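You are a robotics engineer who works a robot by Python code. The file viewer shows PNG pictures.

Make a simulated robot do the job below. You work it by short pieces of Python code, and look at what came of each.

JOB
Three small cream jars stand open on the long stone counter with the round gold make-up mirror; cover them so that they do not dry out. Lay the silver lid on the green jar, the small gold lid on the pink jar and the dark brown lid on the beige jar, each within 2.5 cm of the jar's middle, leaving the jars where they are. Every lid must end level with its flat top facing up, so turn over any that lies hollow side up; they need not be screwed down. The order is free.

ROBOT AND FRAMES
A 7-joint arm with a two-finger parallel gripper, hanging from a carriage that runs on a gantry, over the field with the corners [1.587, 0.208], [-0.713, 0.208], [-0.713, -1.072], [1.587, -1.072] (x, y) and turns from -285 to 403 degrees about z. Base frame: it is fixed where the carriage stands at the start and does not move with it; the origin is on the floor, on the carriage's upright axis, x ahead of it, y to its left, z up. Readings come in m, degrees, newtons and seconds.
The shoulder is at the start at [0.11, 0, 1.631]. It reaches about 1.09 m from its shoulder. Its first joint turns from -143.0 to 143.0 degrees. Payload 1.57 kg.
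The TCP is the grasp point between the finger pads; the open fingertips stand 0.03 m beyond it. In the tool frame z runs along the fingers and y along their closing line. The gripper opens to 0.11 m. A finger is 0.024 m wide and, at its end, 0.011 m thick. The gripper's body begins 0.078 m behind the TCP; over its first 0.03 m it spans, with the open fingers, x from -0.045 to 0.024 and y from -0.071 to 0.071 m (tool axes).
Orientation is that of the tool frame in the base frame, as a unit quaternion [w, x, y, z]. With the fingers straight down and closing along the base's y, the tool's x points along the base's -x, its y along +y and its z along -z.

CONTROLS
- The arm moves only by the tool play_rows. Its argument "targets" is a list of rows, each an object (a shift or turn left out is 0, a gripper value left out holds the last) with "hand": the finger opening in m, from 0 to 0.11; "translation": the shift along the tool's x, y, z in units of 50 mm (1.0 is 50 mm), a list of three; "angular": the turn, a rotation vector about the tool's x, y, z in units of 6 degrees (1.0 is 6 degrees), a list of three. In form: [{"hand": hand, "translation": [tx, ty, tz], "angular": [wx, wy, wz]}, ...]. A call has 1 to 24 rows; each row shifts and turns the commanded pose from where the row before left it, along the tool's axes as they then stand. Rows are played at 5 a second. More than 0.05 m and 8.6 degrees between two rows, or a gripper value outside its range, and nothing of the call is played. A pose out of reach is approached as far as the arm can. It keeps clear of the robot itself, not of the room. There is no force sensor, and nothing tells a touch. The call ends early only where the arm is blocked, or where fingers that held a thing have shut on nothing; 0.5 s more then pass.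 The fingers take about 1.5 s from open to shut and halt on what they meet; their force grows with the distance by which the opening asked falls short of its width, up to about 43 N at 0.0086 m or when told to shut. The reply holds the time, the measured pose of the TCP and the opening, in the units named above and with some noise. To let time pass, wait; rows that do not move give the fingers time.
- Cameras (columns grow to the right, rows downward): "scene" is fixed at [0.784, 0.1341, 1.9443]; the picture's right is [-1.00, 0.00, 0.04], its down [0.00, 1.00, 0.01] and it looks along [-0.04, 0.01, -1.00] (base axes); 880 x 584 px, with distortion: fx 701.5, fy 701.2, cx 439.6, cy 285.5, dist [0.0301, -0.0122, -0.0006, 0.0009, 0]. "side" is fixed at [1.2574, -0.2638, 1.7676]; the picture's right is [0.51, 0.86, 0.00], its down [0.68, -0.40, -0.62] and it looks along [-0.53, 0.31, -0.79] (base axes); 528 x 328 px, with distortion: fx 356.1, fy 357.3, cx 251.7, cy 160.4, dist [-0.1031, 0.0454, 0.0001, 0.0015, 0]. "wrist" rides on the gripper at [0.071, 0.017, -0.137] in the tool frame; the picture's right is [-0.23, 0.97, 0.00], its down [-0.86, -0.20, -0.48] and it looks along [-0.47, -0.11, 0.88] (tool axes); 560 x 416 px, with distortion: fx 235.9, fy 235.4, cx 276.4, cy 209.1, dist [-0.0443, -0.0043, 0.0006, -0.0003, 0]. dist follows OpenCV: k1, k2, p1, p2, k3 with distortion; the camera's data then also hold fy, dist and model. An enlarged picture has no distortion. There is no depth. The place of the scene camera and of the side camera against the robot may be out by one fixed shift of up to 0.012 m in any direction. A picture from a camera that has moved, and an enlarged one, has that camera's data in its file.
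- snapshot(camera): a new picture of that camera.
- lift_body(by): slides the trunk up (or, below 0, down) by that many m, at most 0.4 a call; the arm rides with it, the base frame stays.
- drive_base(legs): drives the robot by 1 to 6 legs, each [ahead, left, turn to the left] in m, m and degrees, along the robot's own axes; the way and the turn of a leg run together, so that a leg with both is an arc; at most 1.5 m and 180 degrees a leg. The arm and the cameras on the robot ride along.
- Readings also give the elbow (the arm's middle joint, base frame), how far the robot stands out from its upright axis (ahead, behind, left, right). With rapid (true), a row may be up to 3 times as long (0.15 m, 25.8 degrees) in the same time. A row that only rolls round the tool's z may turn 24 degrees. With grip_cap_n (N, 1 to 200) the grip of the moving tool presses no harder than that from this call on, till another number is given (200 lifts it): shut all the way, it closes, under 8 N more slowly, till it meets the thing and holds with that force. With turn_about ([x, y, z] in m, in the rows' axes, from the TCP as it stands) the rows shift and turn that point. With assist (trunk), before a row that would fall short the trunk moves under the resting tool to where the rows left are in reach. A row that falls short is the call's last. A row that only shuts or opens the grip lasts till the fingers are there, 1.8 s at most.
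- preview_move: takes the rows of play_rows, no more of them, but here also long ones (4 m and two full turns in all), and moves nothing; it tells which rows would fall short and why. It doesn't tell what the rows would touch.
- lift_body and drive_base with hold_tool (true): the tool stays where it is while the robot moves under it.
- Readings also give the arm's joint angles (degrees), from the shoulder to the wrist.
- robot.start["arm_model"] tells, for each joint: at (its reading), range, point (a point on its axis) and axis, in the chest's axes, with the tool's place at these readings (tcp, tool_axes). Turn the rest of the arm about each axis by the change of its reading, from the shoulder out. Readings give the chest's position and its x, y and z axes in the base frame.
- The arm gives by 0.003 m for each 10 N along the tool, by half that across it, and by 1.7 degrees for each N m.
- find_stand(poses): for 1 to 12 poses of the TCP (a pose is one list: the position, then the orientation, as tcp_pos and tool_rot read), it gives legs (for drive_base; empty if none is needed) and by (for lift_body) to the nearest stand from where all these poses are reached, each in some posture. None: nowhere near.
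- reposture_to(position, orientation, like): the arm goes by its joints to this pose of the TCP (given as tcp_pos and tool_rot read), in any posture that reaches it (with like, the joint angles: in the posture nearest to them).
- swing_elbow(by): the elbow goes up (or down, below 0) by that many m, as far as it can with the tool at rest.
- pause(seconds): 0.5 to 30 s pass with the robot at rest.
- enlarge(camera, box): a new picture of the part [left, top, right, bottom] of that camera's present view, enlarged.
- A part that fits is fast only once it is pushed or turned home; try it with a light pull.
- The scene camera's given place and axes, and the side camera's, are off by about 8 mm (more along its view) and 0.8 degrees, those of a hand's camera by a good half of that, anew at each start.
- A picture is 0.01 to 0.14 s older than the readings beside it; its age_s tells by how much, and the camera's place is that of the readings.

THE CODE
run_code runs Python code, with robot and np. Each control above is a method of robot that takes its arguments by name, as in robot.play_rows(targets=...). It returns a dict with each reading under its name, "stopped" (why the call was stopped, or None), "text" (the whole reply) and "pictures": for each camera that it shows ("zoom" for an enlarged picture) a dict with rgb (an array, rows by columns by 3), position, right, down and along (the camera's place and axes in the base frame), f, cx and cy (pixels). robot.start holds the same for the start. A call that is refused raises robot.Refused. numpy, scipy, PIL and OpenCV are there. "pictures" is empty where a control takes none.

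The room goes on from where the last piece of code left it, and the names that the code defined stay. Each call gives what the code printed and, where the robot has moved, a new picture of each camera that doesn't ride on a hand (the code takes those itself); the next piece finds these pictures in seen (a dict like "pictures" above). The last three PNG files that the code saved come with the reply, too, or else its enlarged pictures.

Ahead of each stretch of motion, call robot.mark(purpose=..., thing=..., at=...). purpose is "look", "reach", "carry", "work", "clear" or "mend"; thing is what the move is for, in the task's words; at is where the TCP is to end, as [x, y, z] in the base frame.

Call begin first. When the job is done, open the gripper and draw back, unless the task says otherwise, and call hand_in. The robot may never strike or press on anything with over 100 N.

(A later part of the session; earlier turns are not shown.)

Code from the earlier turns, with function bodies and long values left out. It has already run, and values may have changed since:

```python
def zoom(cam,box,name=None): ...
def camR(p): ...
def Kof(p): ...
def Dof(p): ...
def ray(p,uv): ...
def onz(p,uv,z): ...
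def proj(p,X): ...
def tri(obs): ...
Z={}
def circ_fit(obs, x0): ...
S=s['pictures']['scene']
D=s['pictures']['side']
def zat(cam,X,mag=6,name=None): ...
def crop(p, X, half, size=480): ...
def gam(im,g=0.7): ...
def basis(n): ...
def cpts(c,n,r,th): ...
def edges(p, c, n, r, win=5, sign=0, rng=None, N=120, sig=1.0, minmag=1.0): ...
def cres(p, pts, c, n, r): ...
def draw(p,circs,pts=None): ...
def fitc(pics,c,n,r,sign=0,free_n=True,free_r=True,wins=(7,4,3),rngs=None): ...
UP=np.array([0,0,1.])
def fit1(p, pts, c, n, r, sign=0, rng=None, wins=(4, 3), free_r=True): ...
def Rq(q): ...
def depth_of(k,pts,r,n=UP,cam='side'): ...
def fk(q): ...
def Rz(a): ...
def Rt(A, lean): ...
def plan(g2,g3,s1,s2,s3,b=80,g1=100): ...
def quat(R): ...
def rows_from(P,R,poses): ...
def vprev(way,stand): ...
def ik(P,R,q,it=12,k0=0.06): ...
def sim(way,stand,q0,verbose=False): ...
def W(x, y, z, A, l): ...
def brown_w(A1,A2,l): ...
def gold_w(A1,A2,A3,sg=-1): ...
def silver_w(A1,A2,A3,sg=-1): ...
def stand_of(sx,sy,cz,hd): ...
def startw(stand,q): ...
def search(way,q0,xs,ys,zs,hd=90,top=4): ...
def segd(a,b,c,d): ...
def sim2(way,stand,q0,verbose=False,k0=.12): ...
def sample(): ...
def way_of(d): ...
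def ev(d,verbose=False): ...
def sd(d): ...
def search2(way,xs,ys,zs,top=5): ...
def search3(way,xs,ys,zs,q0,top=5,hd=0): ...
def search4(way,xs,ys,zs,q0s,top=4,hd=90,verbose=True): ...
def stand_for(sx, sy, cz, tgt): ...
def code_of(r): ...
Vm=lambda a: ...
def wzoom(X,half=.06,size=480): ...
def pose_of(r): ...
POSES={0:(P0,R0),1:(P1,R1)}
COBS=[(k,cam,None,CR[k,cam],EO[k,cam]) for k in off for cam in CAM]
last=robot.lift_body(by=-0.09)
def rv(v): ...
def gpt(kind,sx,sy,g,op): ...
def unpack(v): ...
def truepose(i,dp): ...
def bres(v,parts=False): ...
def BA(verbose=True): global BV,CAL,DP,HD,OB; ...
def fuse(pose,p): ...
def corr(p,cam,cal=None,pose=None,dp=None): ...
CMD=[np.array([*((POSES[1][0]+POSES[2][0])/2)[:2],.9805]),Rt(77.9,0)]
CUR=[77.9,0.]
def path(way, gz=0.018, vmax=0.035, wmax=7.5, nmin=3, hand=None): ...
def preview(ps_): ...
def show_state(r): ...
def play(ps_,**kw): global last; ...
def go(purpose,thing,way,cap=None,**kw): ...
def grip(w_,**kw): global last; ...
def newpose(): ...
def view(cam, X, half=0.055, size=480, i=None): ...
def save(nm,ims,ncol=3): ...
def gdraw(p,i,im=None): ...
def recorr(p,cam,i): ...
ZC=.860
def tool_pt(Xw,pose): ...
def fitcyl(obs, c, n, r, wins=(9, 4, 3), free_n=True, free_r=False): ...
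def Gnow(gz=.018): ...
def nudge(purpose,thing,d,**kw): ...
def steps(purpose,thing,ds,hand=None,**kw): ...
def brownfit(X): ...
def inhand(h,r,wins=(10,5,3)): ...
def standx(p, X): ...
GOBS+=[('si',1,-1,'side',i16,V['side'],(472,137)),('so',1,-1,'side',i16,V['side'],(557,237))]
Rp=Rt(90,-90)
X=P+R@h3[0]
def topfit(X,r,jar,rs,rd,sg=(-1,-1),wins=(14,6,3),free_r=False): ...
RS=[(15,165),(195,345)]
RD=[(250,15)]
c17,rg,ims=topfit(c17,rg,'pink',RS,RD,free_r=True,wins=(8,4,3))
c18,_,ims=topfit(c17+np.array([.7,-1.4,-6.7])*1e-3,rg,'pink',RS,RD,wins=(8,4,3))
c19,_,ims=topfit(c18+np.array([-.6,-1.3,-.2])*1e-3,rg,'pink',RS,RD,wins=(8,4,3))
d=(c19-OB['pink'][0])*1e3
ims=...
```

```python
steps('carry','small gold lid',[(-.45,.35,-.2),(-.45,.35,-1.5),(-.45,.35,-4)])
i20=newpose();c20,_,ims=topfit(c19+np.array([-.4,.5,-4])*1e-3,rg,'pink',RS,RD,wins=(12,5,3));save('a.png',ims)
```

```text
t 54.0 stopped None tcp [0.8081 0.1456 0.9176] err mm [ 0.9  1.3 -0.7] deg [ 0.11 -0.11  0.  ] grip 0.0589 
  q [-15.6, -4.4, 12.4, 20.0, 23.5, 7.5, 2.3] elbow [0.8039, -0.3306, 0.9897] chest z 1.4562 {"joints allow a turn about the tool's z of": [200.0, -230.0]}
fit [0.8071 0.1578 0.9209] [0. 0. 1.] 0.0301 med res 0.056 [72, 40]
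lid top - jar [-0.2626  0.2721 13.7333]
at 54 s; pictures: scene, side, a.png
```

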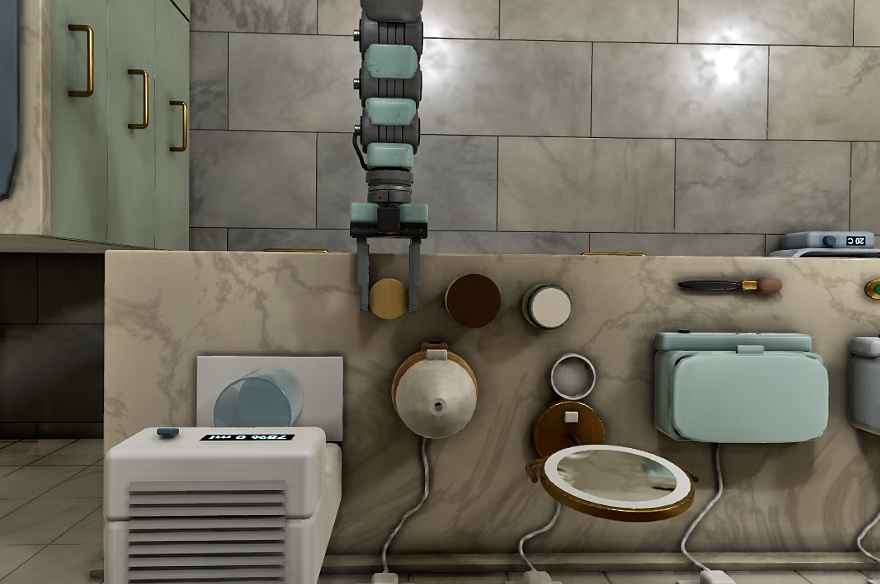

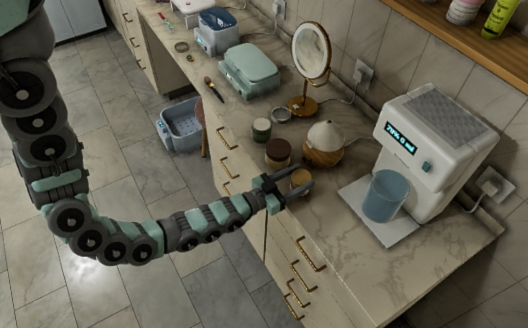

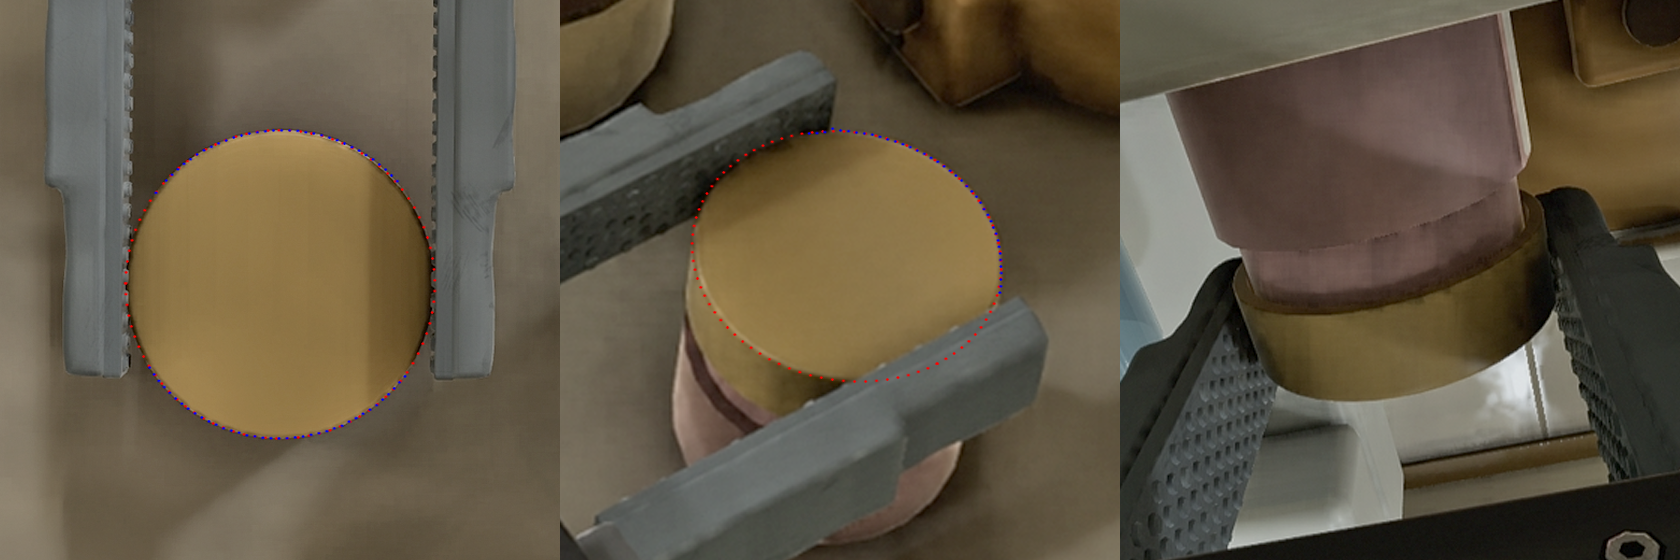

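```python
steps('carry','small gold lid',[(.1,-.1,-2.5),(.15,-.2,-5),(.15,-.2,-6.8)])
i21=newpose();c21,_,ims=topfit(c20+np.array([0,0,-6.8])*1e-3,rg,'pink',RS,RD,wins=(12,5,3));save('a.png',ims)
assert (c21-OB['pink'][0])[2]<.0095
robot.mark(purpose='clear',thing='small gold lid',at=CMD[0].round(4).tolist())
grip(.086)
i22=newpose();c22,_,ims=topfit(c21,rg,'pink',RS,RD,wins=(12,5,3));save('b.png',ims)
Sc=corr(S,'scene');Dc=corr(D,'side');s4=corr(Z['s4'],'scene');d4=corr(Z['d4'],'side')
print('mirror centre',tri([(s4,(446,393)),(d4,(260,115))]),'pins',tri([(s4,(207,406)),(d4,(316,160))]),tri([(s4,(673,403)),(d4,(215,75))]))
print('mirror low rim',tri([(s4,(380,303)),(d4,(252,190))]),'yoke corner',tri([(s4,(184,362)),(d4,(308,203))]))
print('box front',onz(Sc,[(655,335),(811,336),(684,331)],.915),onz(Sc,[(655,352)],.95),'brush',onz(Sc,[(678,286),(782,286)],.87))
```

```text
t 54.8 stopped None tcp [0.8066 0.1453 0.9117] err mm [-0.7  1.2  0.2] deg [ 0.23 -0.11  0.11] grip 0.0589 
  q [-16.5, -4.2, 12.2, 19.4, 23.3, 8.0, 2.5] elbow [0.8027, -0.329, 0.9886] chest z 1.4562 {"joints allow a turn about the tool's z of": [200.0, -230.0]}
fit [0.8068 0.1581 0.9145] [0. 0. 1.] 0.0301 med res 0.064 [72, 38]
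lid top - jar [-0.548   0.5848  7.2719]
t 55.8 stopped None tcp [0.8066 0.1453 0.9117] err mm [-0.7  1.2  0.2] deg [ 0.11 -0.11  0.  ] grip 0.0856 
  q [-16.4, -4.2, 12.2, 19.4, 23.3, 7.9, 2.5] elbow [0.8027, -0.3274, 0.9898] chest z 1.4562 {"joints allow a turn about the tool's z of": [200.0, -230.0]}
fit [0.8067 0.1581 0.9144] [0. 0. 1.] 0.0301 med res 0.05 [96, 38]
lid top - jar [-0.6283  0.5344  7.2127]
mirror centre (array([0.5253, 0.3638, 1.1118]), [0.0006681132660228888, 0.0006681132660227533]) pins (array([0.6253, 0.3684, 1.1114]), [1.7542353995972878e-05, 1.754235399607985e-05]) (array([0.4268, 0.3689, 1.1086]), [5.208976755171515e-05, 5.208976755188711e-05])
mirror low rim (array([0.5303, 0.3556, 1.0103]), [0.007303679657749266, 0.0073036796577494595]) yoke corner (array([0.6257, 0.3674, 1.0515]), [0.0015978335290230663, 0.0015978335290232142])
box front [[0.4092 0.2092 0.915 ]
 [0.1727 0.2092 0.915 ]
 [0.3655 0.2029 0.915 ]] [[0.4215 0.2309 0.95  ]] brush [[0.3578 0.1362 0.87  ]
 [0.1935 0.1348 0.87  ]]
at 56 s; pictures: scene, side, a.png, b.png
```

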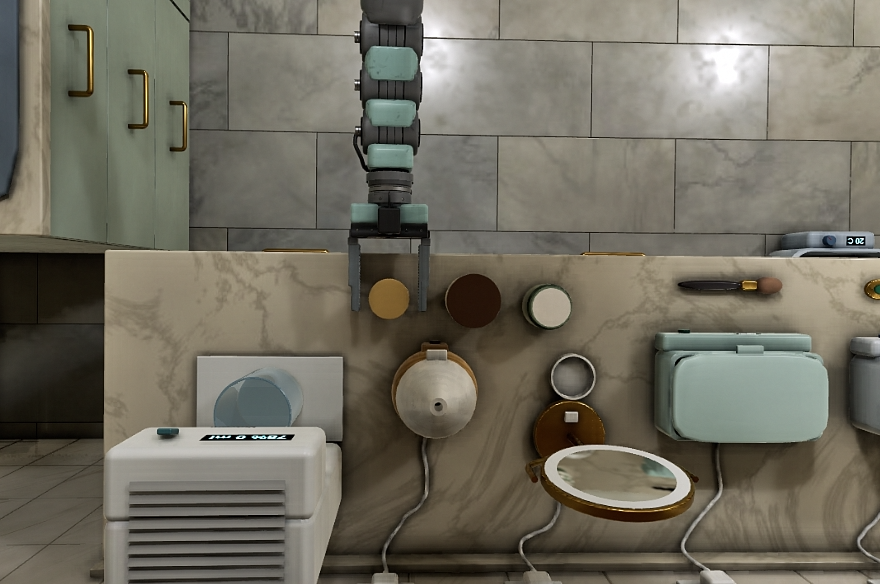

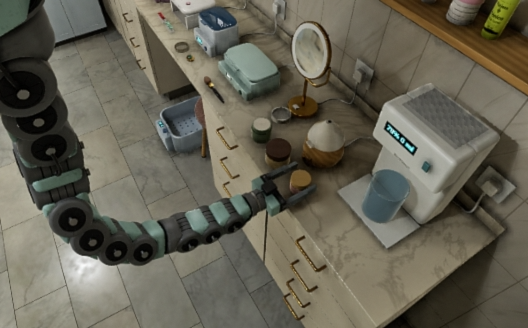

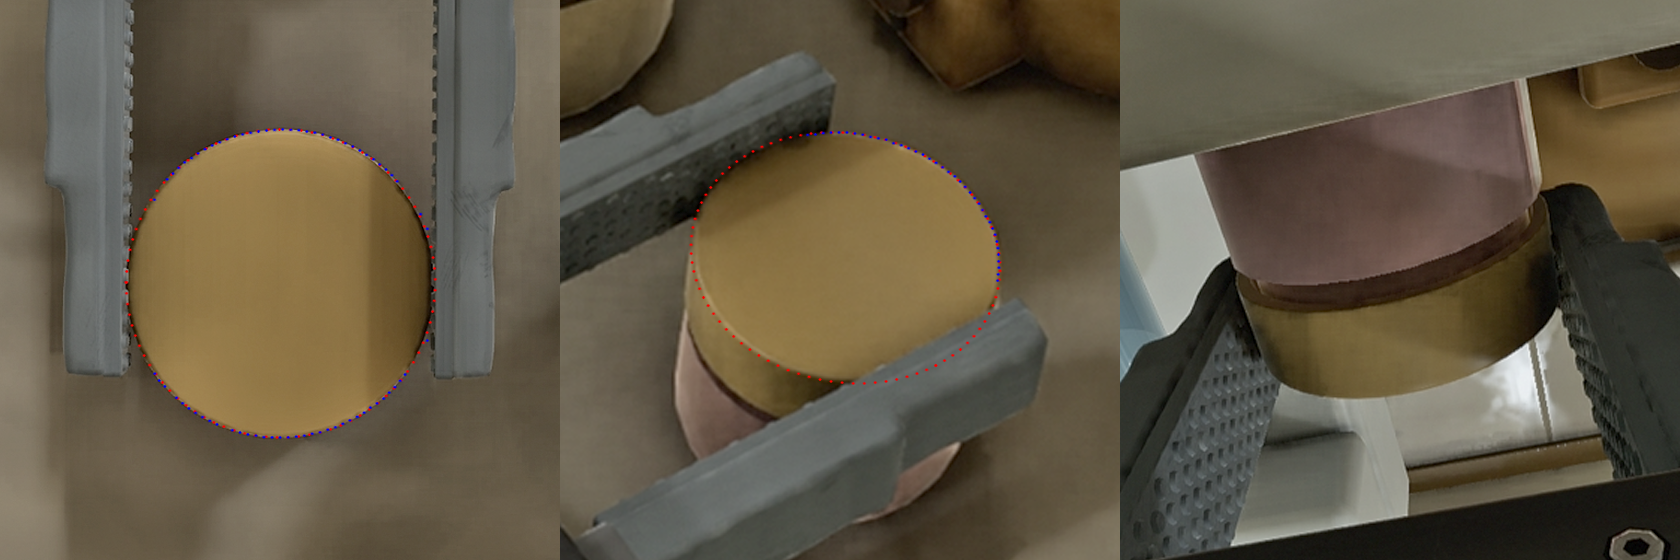

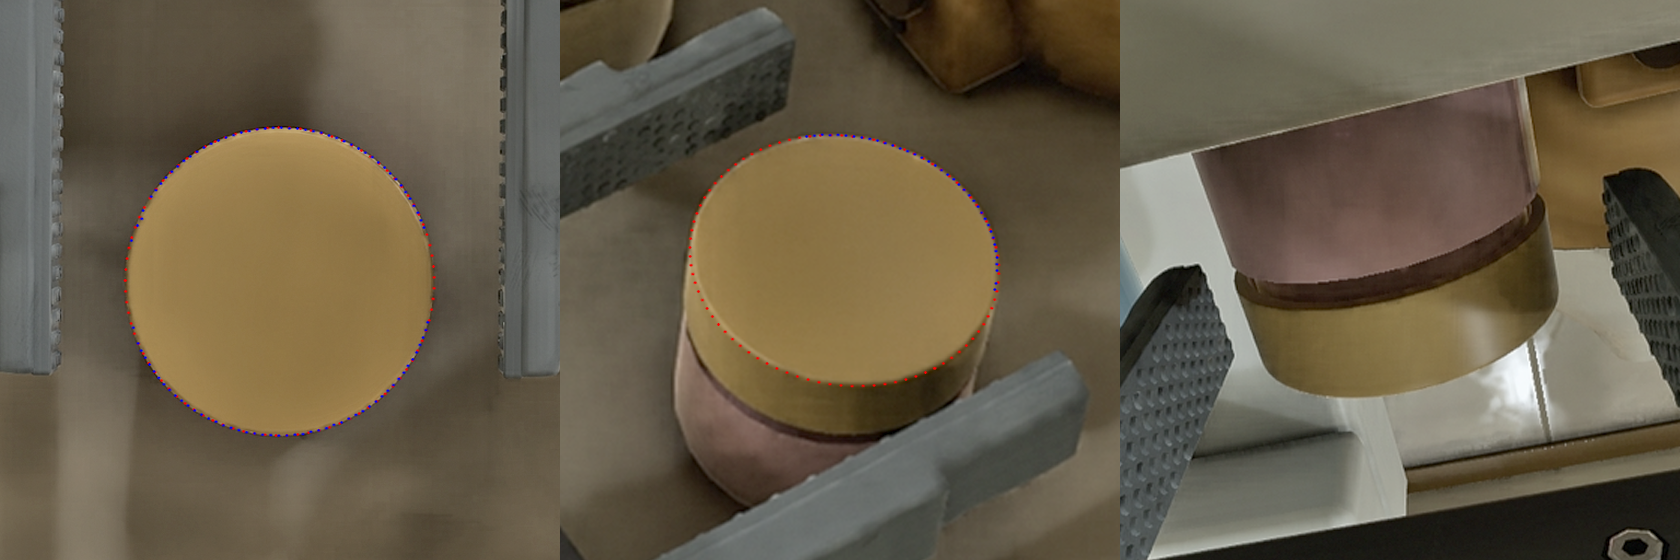

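```python
BA(False);print({k:OB[k][0] for k in OB})
cs=OB['silver'][0];LS=-7;zs_=Rt(90,LS)[:,2]
tip=np.array([cs[0],cs[1]+.001,ZC+.0012+.012*np.sin(np.radians(7))]);Gs=tip-zs_*.012;print(Gs)
way=[(.803,.16,.945,90,-84),(.75,.162,.968,90,-68),(.62,.19,.968,90,-36),(.535,.262,.94,90,-12),(*(Gs-zs_*.035),90,LS)]
rest=[(*Gs,90,LS),(.51,.265,.895,90,-15),(.465,.22,.915,90,-40),(.455,.148,.8945,90,-97),(.455,.16,.889,90,0),(.5,.17,.96,90,-45),(.567,.175,.945,90,-90),(.567,.175,.925,90,-90),(.567,.08,.97,90,-85)]
print(preview([(np.array(W(*x)[:3]),Rt(*x[3:])) for x in way+rest]))
```

```text
{'pink': array([0.8076, 0.1568, 0.9073]), 'beige': array([0.6825, 0.1586, 0.9171]), 'green': array([0.5674, 0.1677, 0.922 ]), 'gold': array([0.8736, 0.2348, 0.8839]), 'brown': array([1.1381, 0.1682, 0.8777]), 'silver': array([0.5235, 0.2767, 0.8791])}
[0.5235 0.2763 0.8746]
every row is in reach
at 56 s; pictures: scene, side
```

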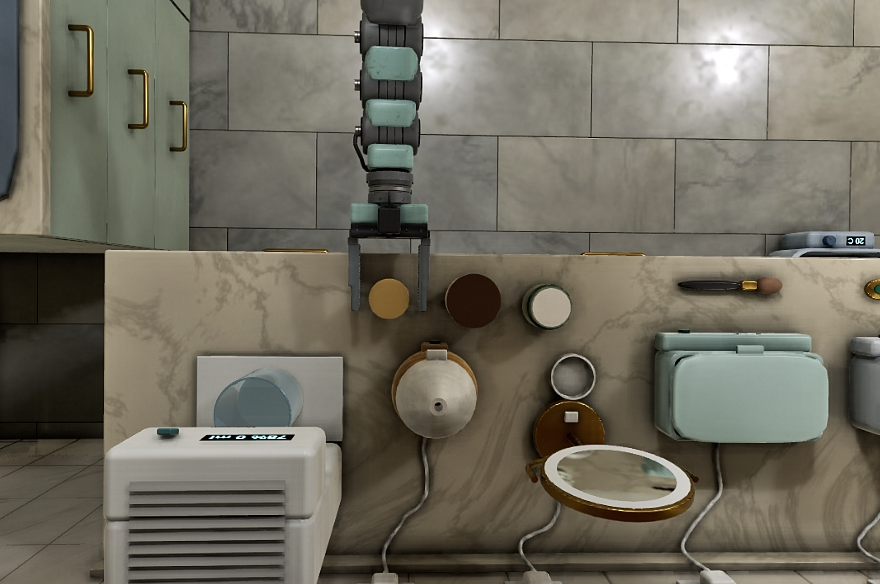

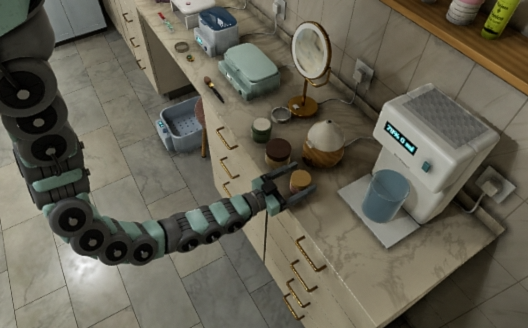

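```python
go('reach','silver lid',way,vmax=.035,wmax=7.5)
i23=newpose()
V={c_:view(c_,cs,.065,640) for c_ in('wrist','side')}
E,c_,_=fit1(V['wrist'],None,cs,UP,.0316,1,wins=(10,5,3),free_r=False)
c23,n23,_,ims=fitcyl([(V['wrist'],0,0,1,None)],c_,UP,.0316,wins=(4,3),free_n=False)
print('pose-cmd',(POSES[i23][0]-CMD[0])*1e3)
save('a.png',ims+[gdraw(V['side'],i23,draw(V['side'],[OB['silver']]))],2)
```

```text
t 59.4 stopped None tcp [0.524  0.2696 0.9265] err mm [ 0.5 -0.2 -0.7] deg [-0.02  0.   -0.08] grip 0.0856 
  q [-20.1, 18.8, -6.5, 11.4, -9.5, -32.0, 17.1] elbow [0.5887, 0.0281, 1.2028] chest z 1.4562 {"joints allow a turn about the tool's z of": [150.0, -200.0]}
fit [0.5239 0.276  0.8793] [0. 0. 1.] 0.0316 med res 0.004 [112]
pose-cmd [-0.2444  0.9    -0.3709]
at 59 s; pictures: scene, side, a.png
```

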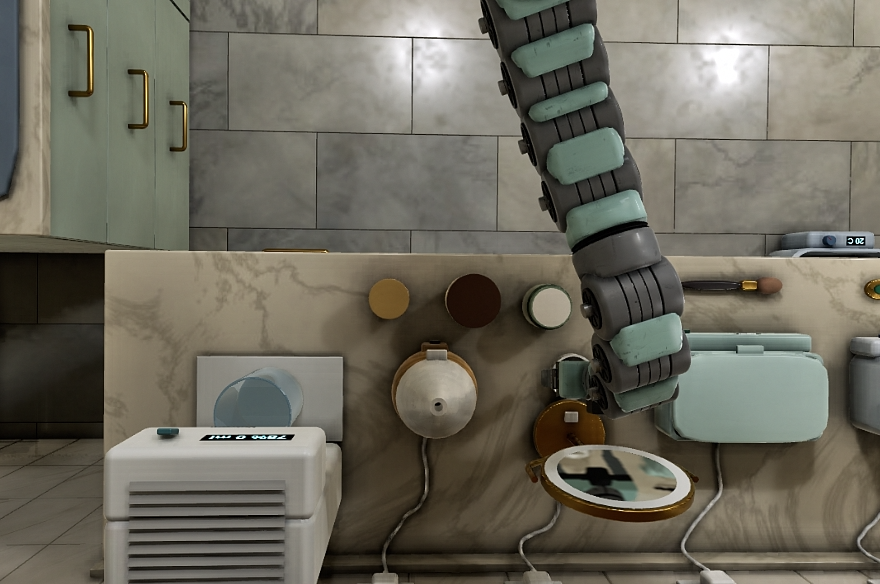

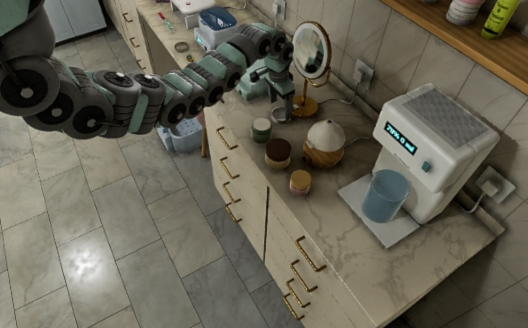

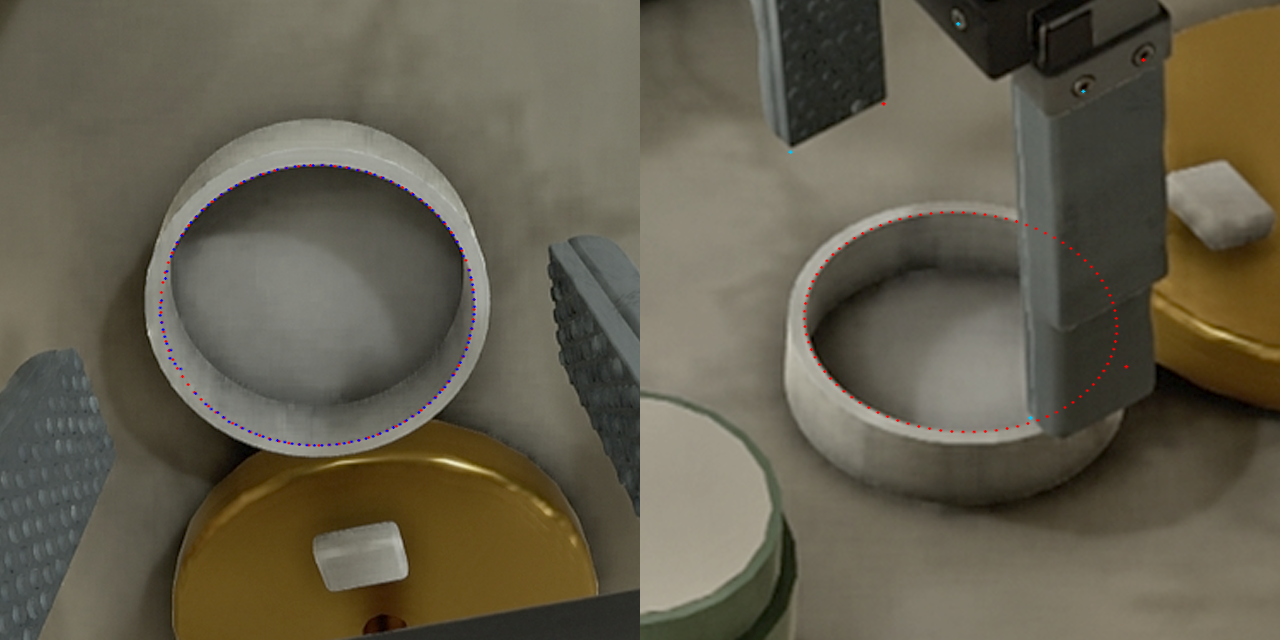

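```python
COBS.append(('silver','wrist',i23,V['wrist'],E))
GOBS+=[('fs',1,-1,'side',i23,V['side'],(444,87)),('fs',-1,-1,'side',i23,V['side'],(503,55)),('so',1,-1,'side',i23,V['side'],(319,19))]
Gs=np.array([.5237,.276,.8748])
go('reach','silver lid',[(*Gs,90,LS)],vmax=.018)
grip(0,grip_cap_n=22)
h4,im4=inhand((CMD[1].T@(cs-CMD[0]),CMD[1].T@UP),.0316);save('b.png',[im4],1)
assert .066<last['grip_width']<.072
LST=-90+np.degrees(np.arcsin(h4[1][0]));print('lean to stand',LST);LST=float(np.clip(LST,-99,-95))
Rs=Rt(90,LST);Gst=np.array([.455,.145,.8985])-Rs@h4[0]+Rs[:,2]*.018;print(Gst)
go('carry','silver lid',[(.522,.27,.893,90,-10),(.49,.235,.92,90,-33),(.465,.19,.92,90,-60),(.456,.155,.91,90,-87),(*Gst,90,LST)],vmax=.025,wmax=7.5)
i25=newpose();P,R=POSES[i25];X=P+R@h4[0];m_=R@h4[1]
V={c_:view(c_,X,.06,640) for c_ in('scene','side')}
print(X,m_)
save('a.png',[gdraw(V[c_],i25,draw(V[c_],[(X,m_,.0349),(X-m_*.0185,m_,.0349)])) for c_ in V],2)
```

```text
t 60.7 stopped None tcp [0.5236 0.2748 0.8934] err mm [-0.1  1.   0.7] deg [ 0.06 -0.08 -0.09] grip 0.0856 
  q [-19.9, 19.8, -6.2, 8.1, -8.4, -28.6, 18.3] elbow [0.587, 0.038, 1.2015] chest z 1.4562 {"joints allow a turn about the tool's z of": [160.0, -190.0]}
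t 62.1 stopped None tcp [0.5235 0.2749 0.8934] err mm [-0.2  1.1  0.7] deg [ 0.22  0.09 -0.08] grip 0.0685 
  q [-19.9, 19.8, -6.2, 8.2, -8.4, -28.6, 18.3] elbow [0.5851, 0.0348, 1.1973] chest z 1.4562 {"joints allow a turn about the tool's z of": [160.0, -190.0]}
fit [0.5226 0.2766 0.8778] [-0.0008 -0.0211  0.9998] 0.0316 med res 0.091 [108]
in hand (array([ 0.0002, -0.    ,  0.0153]), array([-0.1041,  0.0012, -0.9946]))
lean to stand -95.9768291201415
[0.455  0.1477 0.899 ]
t 65.5 stopped None tcp [0.4549 0.1288 0.8983] err mm [-0.1 -1.   1.2] deg [ 0.16 -0.18  0.16] grip 0.0682 
  q [-77.9, 2.5, 5.0, 12.3, -102.2, -22.4, 129.1] elbow [0.5986, -0.2663, 0.9739] chest z 1.4559 {"joints allow a turn about the tool's z of": [40.0, -310.0]}
[0.4555 0.1446 0.9008] [ 0.0024 -1.     -0.003 ]
at 65 s; pictures: scene, side, b.png, a.png
```

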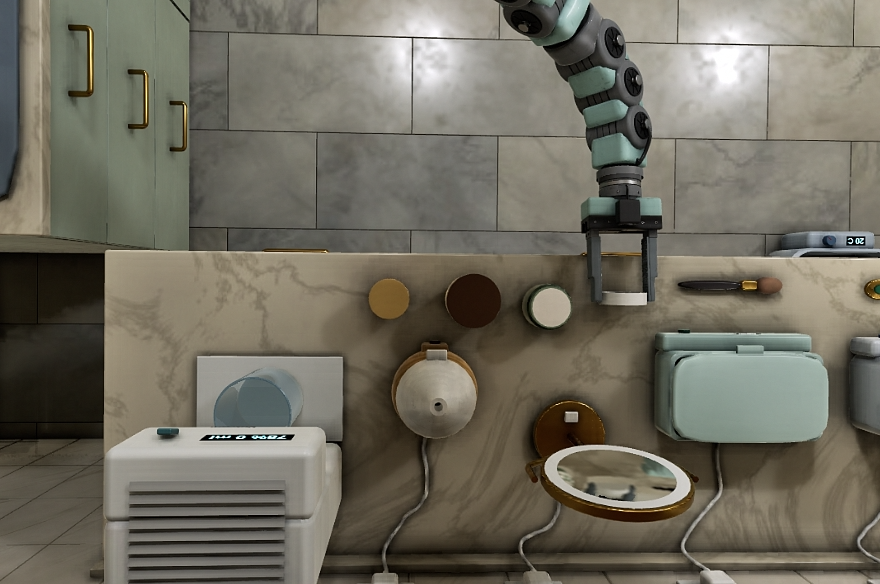

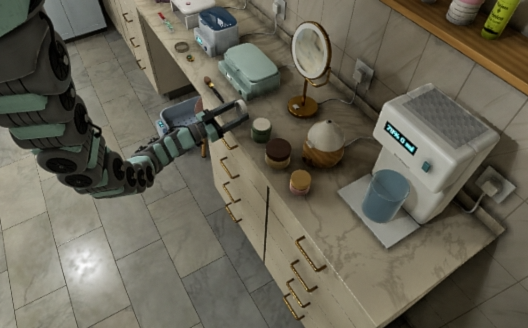

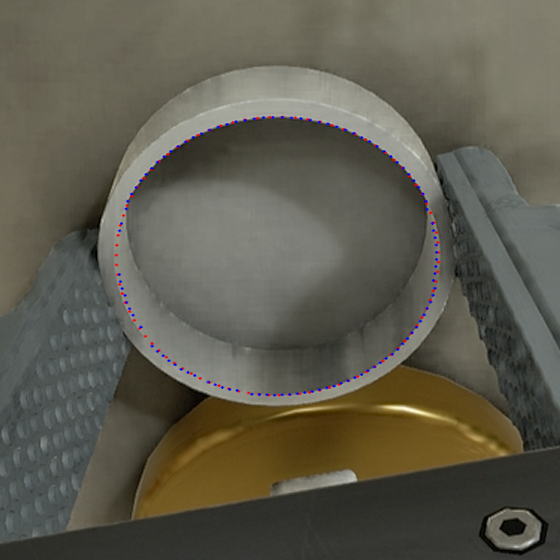

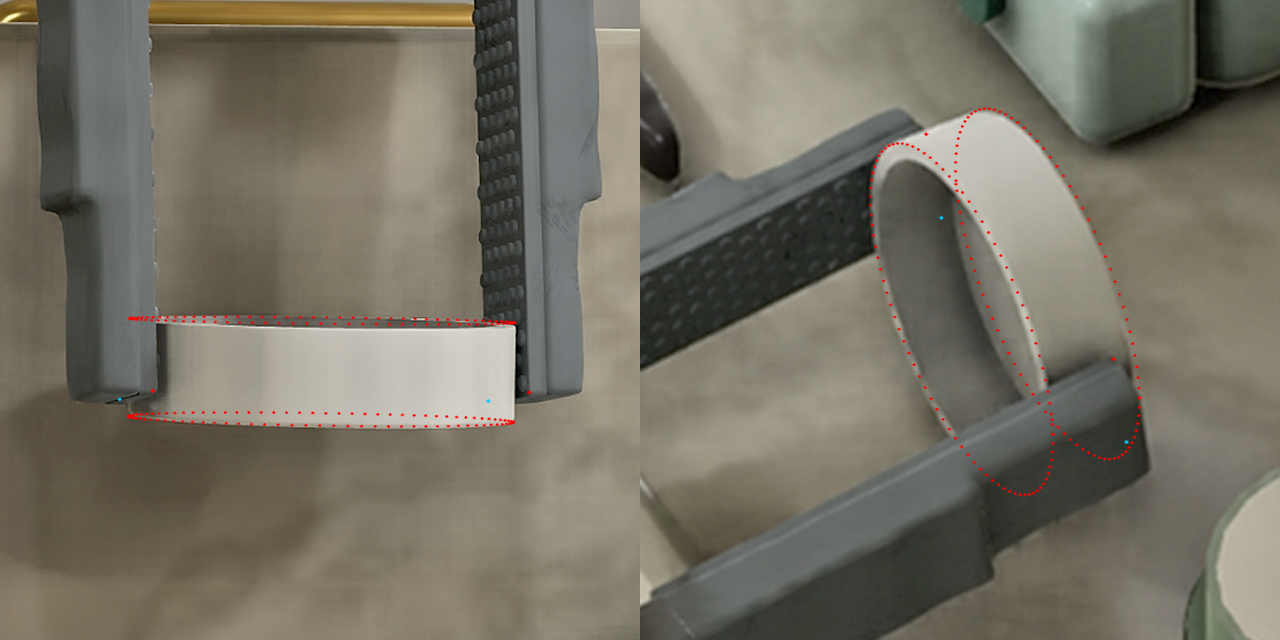

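```python
steps('carry','silver lid',[(0,0,-2),(0,0,-3.7),(0,0,-4.6)])
robot.mark(purpose='clear',thing='silver lid',at=CMD[0].round(4).tolist())
grip(.082)
i26=newpose();X=np.array([.4555,.145,.8948]);m_=np.array([0,-1.,0])
p=view('scene',X,.06,640);im=draw(p,[(X,m_,.0349),(X-m_*.0185,m_,.0349)])
go('reach','silver lid',[(.4555,.151,.8945,90,-76),(.4555,.158,.8888,90,0)],wmax=7.5)
i27=newpose()
V={c_:view(c_,X,.06,640) for c_ in('wrist','side')}
save('a.png',[im]+[gdraw(V[c_],i27,draw(V[c_],[(X,m_,.0349),(X-m_*.0185,m_,.0349)])) for c_ in V])
```

```text
t 66.3 stopped None tcp [0.4549 0.1306 0.8937] err mm [-0.1  0.8  1.2] deg [ 0.39 -0.17 -0.07] grip 0.0682 
  q [-78.5, 2.9, 5.1, 11.5, -102.6, -22.7, 131.0] elbow [0.5944, -0.265, 0.9731] chest z 1.456 {"joints allow a turn about the tool's z of": [40.0, -310.0]}
t 67.0 stopped None tcp [0.4561 0.1312 0.892 ] err mm [ 1.1  1.4 -0.5] deg [-0.13 -0.23 -0.01] grip 0.0822 
  q [-78.3, 2.9, 5.1, 11.6, -102.3, -22.5, 130.6] elbow [0.5944, -0.265, 0.9731] chest z 1.4558 {"joints allow a turn about the tool's z of": [40.0, -310.0]}
t 70.7 stopped None tcp [0.4552 0.1591 0.9065] err mm [-0.3  1.1 -0.3] deg [ 0.16 -0.16 -0.16] grip 0.0822 
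  q [-21.3, 14.2, -13.8, 16.5, -21.4, -36.9, 20.8] elbow [0.5299, -0.0432, 1.1662] chest z 1.4559 {"joints allow a turn about the tool's z of": [150.0, -200.0]}
at 71 s; pictures: scene, side, a.png
```

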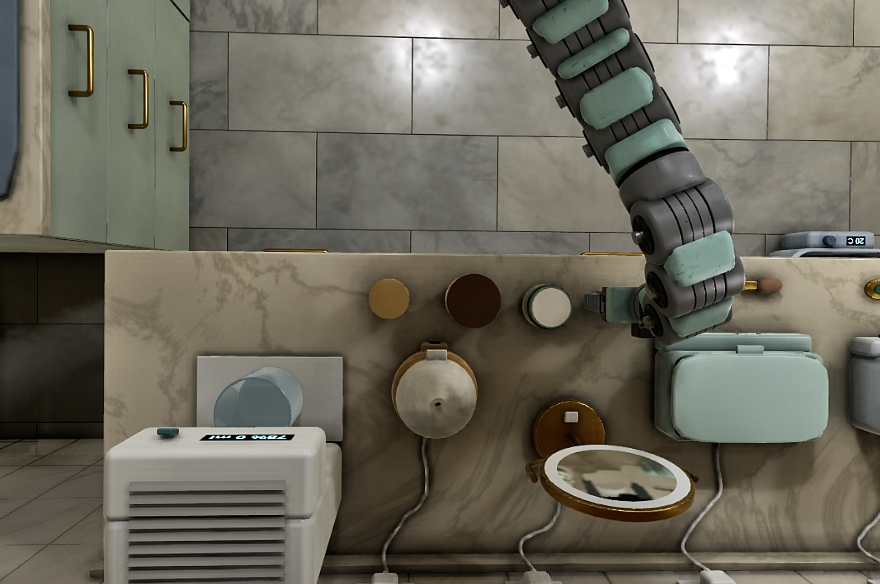

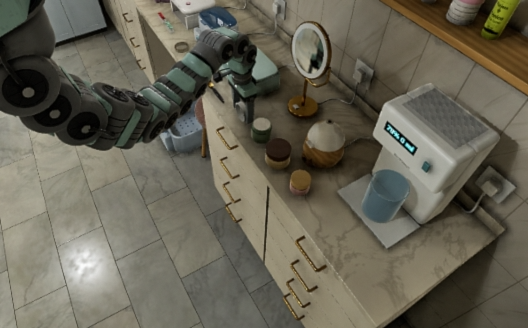

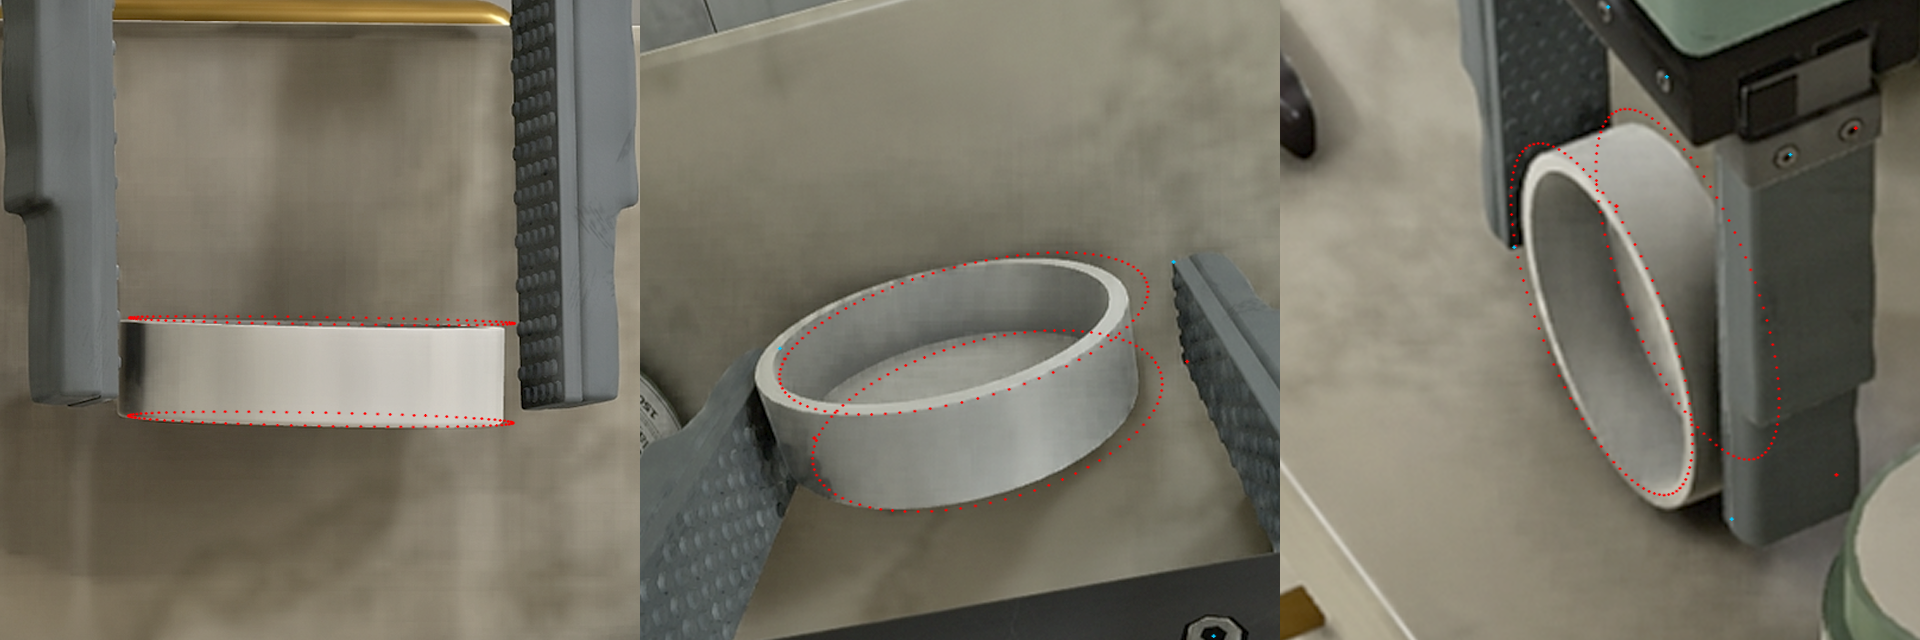

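```python
GOBS+=[('fs',1,-1,'side',i27,V['side'],(506,156)),('fs',-1,-1,'side',i27,V['side'],(571,131))]
grip(0,grip_cap_n=22)
h5,im5=inhand((np.array([.014,0,.0115]),np.array([1.,0,0])),.0316)
save('b.png',[im5],1)
assert .066<last['grip_width']<.072 and h5[1][0]>.995
pj=OB['green'][0];Gp=pj+[0,0,.0055]-Rp@h5[0]+Rp[:,2]*.018;print(Gp)
go('carry','silver lid',[(.457,.16,.915,90,-10),(.476,.166,.956,90,-42),(.54,Gp[1],.96,90,-81),(Gp[0],Gp[1],Gp[2]+.006,90,-90),(*Gp,90,-90)],vmax=.025,wmax=7.5)
i29=newpose();P,R=POSES[i29];X=P+R@h5[0]-R@h5[1]*.0185;print(R@h5[1])
V={c_:view(c_,X,.06,640) for c_ in('scene','side','wrist')}
save('a.png',[draw(V[c_],[(X,UP,.0348)]) for c_ in V])
```

```text
t 72.0 stopped None tcp [0.4552 0.1589 0.9063] err mm [-0.3  0.9 -0.5] deg [ 0.08 -0.08 -0.08] grip 0.0693 
  q [-21.3, 14.2, -13.8, 16.5, -21.4, -36.9, 20.8] elbow [0.5299, -0.0432, 1.1662] chest z 1.4559 {"joints allow a turn about the tool's z of": [150.0, -200.0]}
fit [0.4544 0.1455 0.895 ] [-0.0198 -0.9997  0.0147] 0.0316 med res 0.073 [83]
in hand (array([0.0146, 0.0006, 0.011 ]), array([ 0.9997,  0.0193, -0.0175]))
[0.568  0.1747 0.9421]
t 75.5 stopped None tcp [0.5677 0.1562 0.9423] err mm [-0.3 -0.5  0.2] deg [0.   0.11 0.11] grip 0.0693 
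  q [-47.1, -2.6, 1.9, 21.5, -102.5, -12.1, 110.2] elbow [0.6786, -0.2993, 0.9807] chest z 1.4583 {"joints allow a turn about the tool's z of": [60.0, -310.0]}
[-0.0208 -0.016  -0.9997]
at 76 s; pictures: scene, side, b.png, a.png
```

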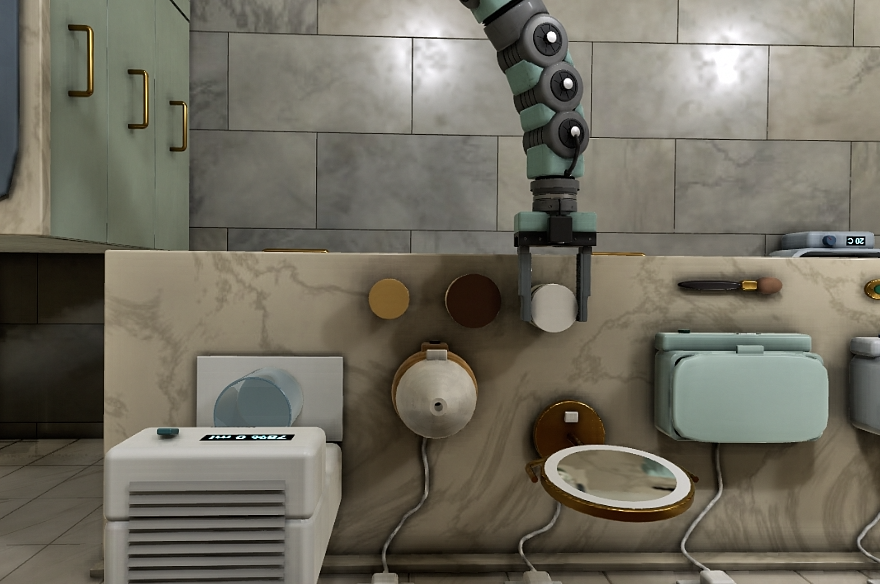

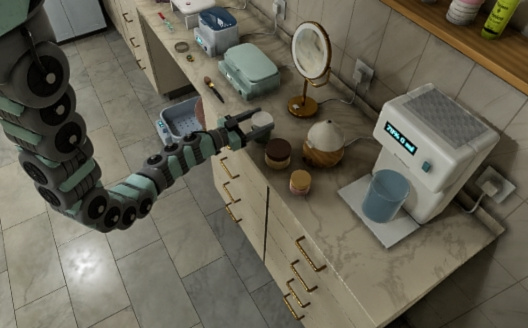

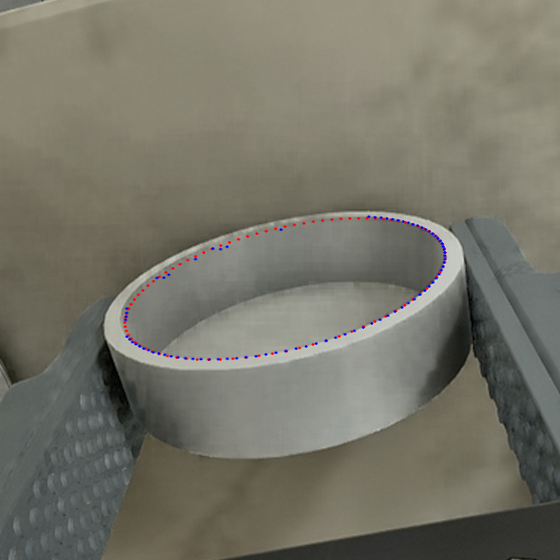

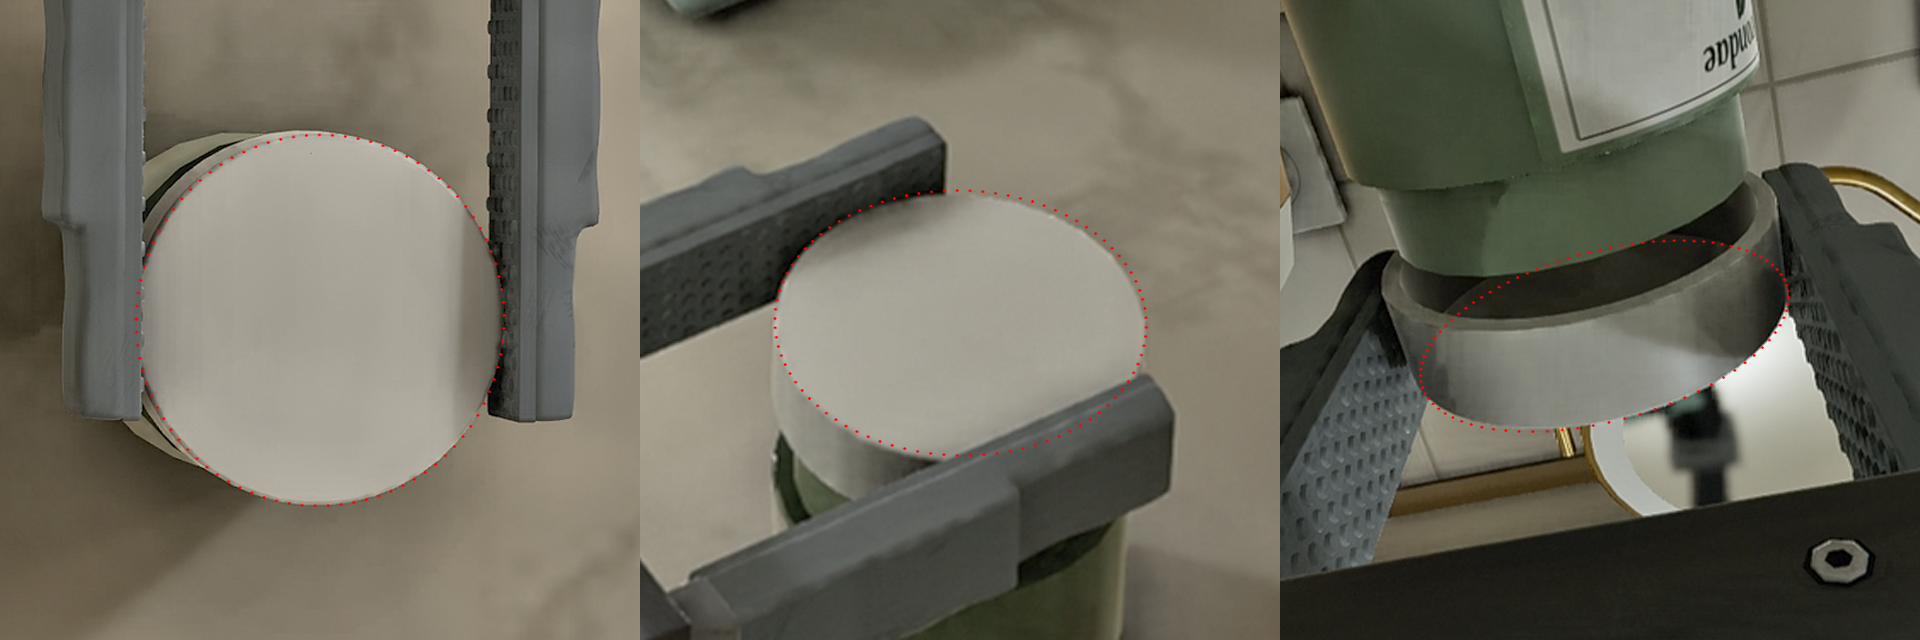

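```python
h6,im6=inhand((h5[0],np.array([1.,0,0])),.0316)
def silverfit(X,r=.0346,wins=(8,4,3),free_r=False):
    V={c_:view(c_,X-[0,0,.008],.058,560) for c_ in('scene','side','wrist')}
    c,n,r,ims=fitcyl([(V['scene'],-.0005,0,-1,[(35,100),(280,335)]),(V['scene'],-.0178,0,-1,[(105,135),(215,275)]),(V['side'],-.0005,0,-1,[(200,10)])],X,UP,r,free_n=False,wins=wins,free_r=free_r)
    print('lid top - jar',(c-OB['green'][0])*1e3);return c,r,ims+[gam(V['wrist']['rgb'])]
c29,rs_,ims=silverfit(X-[0,0,.0007],free_r=True);save('a.png',ims);save('b.png',[im6],1)
```

```text
fit [0.5684 0.1677 0.9286] [-0.0265 -0.0123 -0.9996] 0.0316 med res 0.038 [61]
in hand (array([0.0145, 0.0005, 0.011 ]), array([ 0.9996,  0.025 , -0.0139]))
fit [0.5683 0.1677 0.9461] [0. 0. 1.] 0.0349 med res 0.115 [35, 28, 52]
lid top - jar [ 0.8841 -0.0298 24.0554]
at 76 s; pictures: a.png, b.png
```

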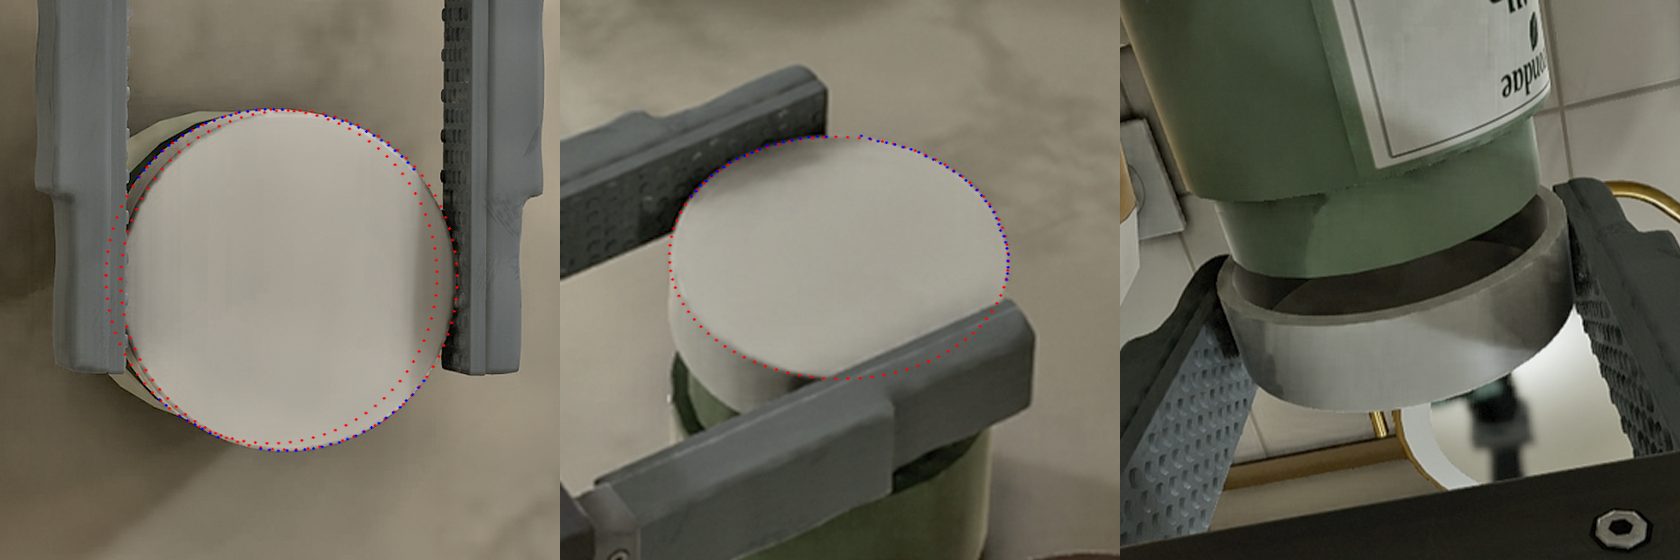

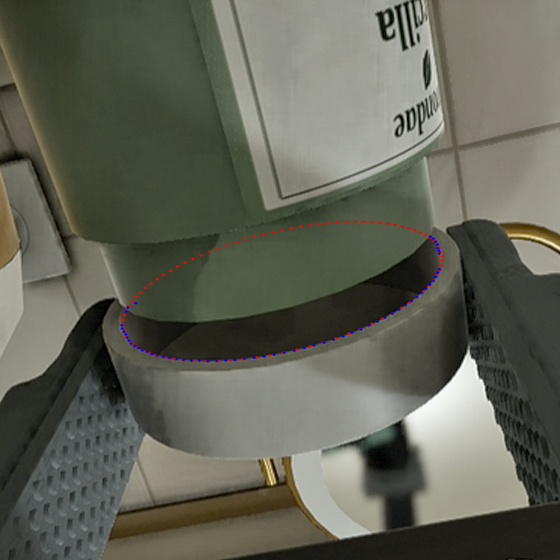

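```python
m0=np.array([-.02,-.012,-1]);m0/=np.linalg.norm(m0);w_=np.cross(m0,-UP);rim=CMD[0]+CMD[1]@h5[0];ps_=[]
for u in(.4,.8,1):
    R_=rv(w_*u)@CMD[1];P_=rim+np.array([-.65,0,-4])*1e-3*u-R_@h5[0];ps_.append((P_,R_,None,np.r_[P_,CUR]))
robot.mark(purpose='carry',thing='silver lid',at=ps_[-1][0].round(4).tolist());play(ps_)
i31=newpose();c31,_,ims=silverfit(c29+np.array([-.9,0,-4])*1e-3,rs_,wins=(10,4,3));save('a.png',ims)
```

```text
t 76.3 stopped None tcp [0.5685 0.1576 0.9376] err mm [ 1.4  1.1 -0.3] deg [ 0.06  0.06 -0.06] grip 0.0693 
  q [-48.8, -2.4, 2.6, 21.0, -103.4, -12.8, 111.8] elbow [0.6765, -0.2974, 0.9789] chest z 1.4583 {"joints allow a turn about the tool's z of": [60.0, -310.0]}
fit [0.5676 0.1682 0.9429] [0. 0. 1.] 0.0349 med res 0.053 [35, 29, 53]
lid top - jar [ 0.1577  0.5335 20.9142]
at 76 s; pictures: scene, side, a.png
```

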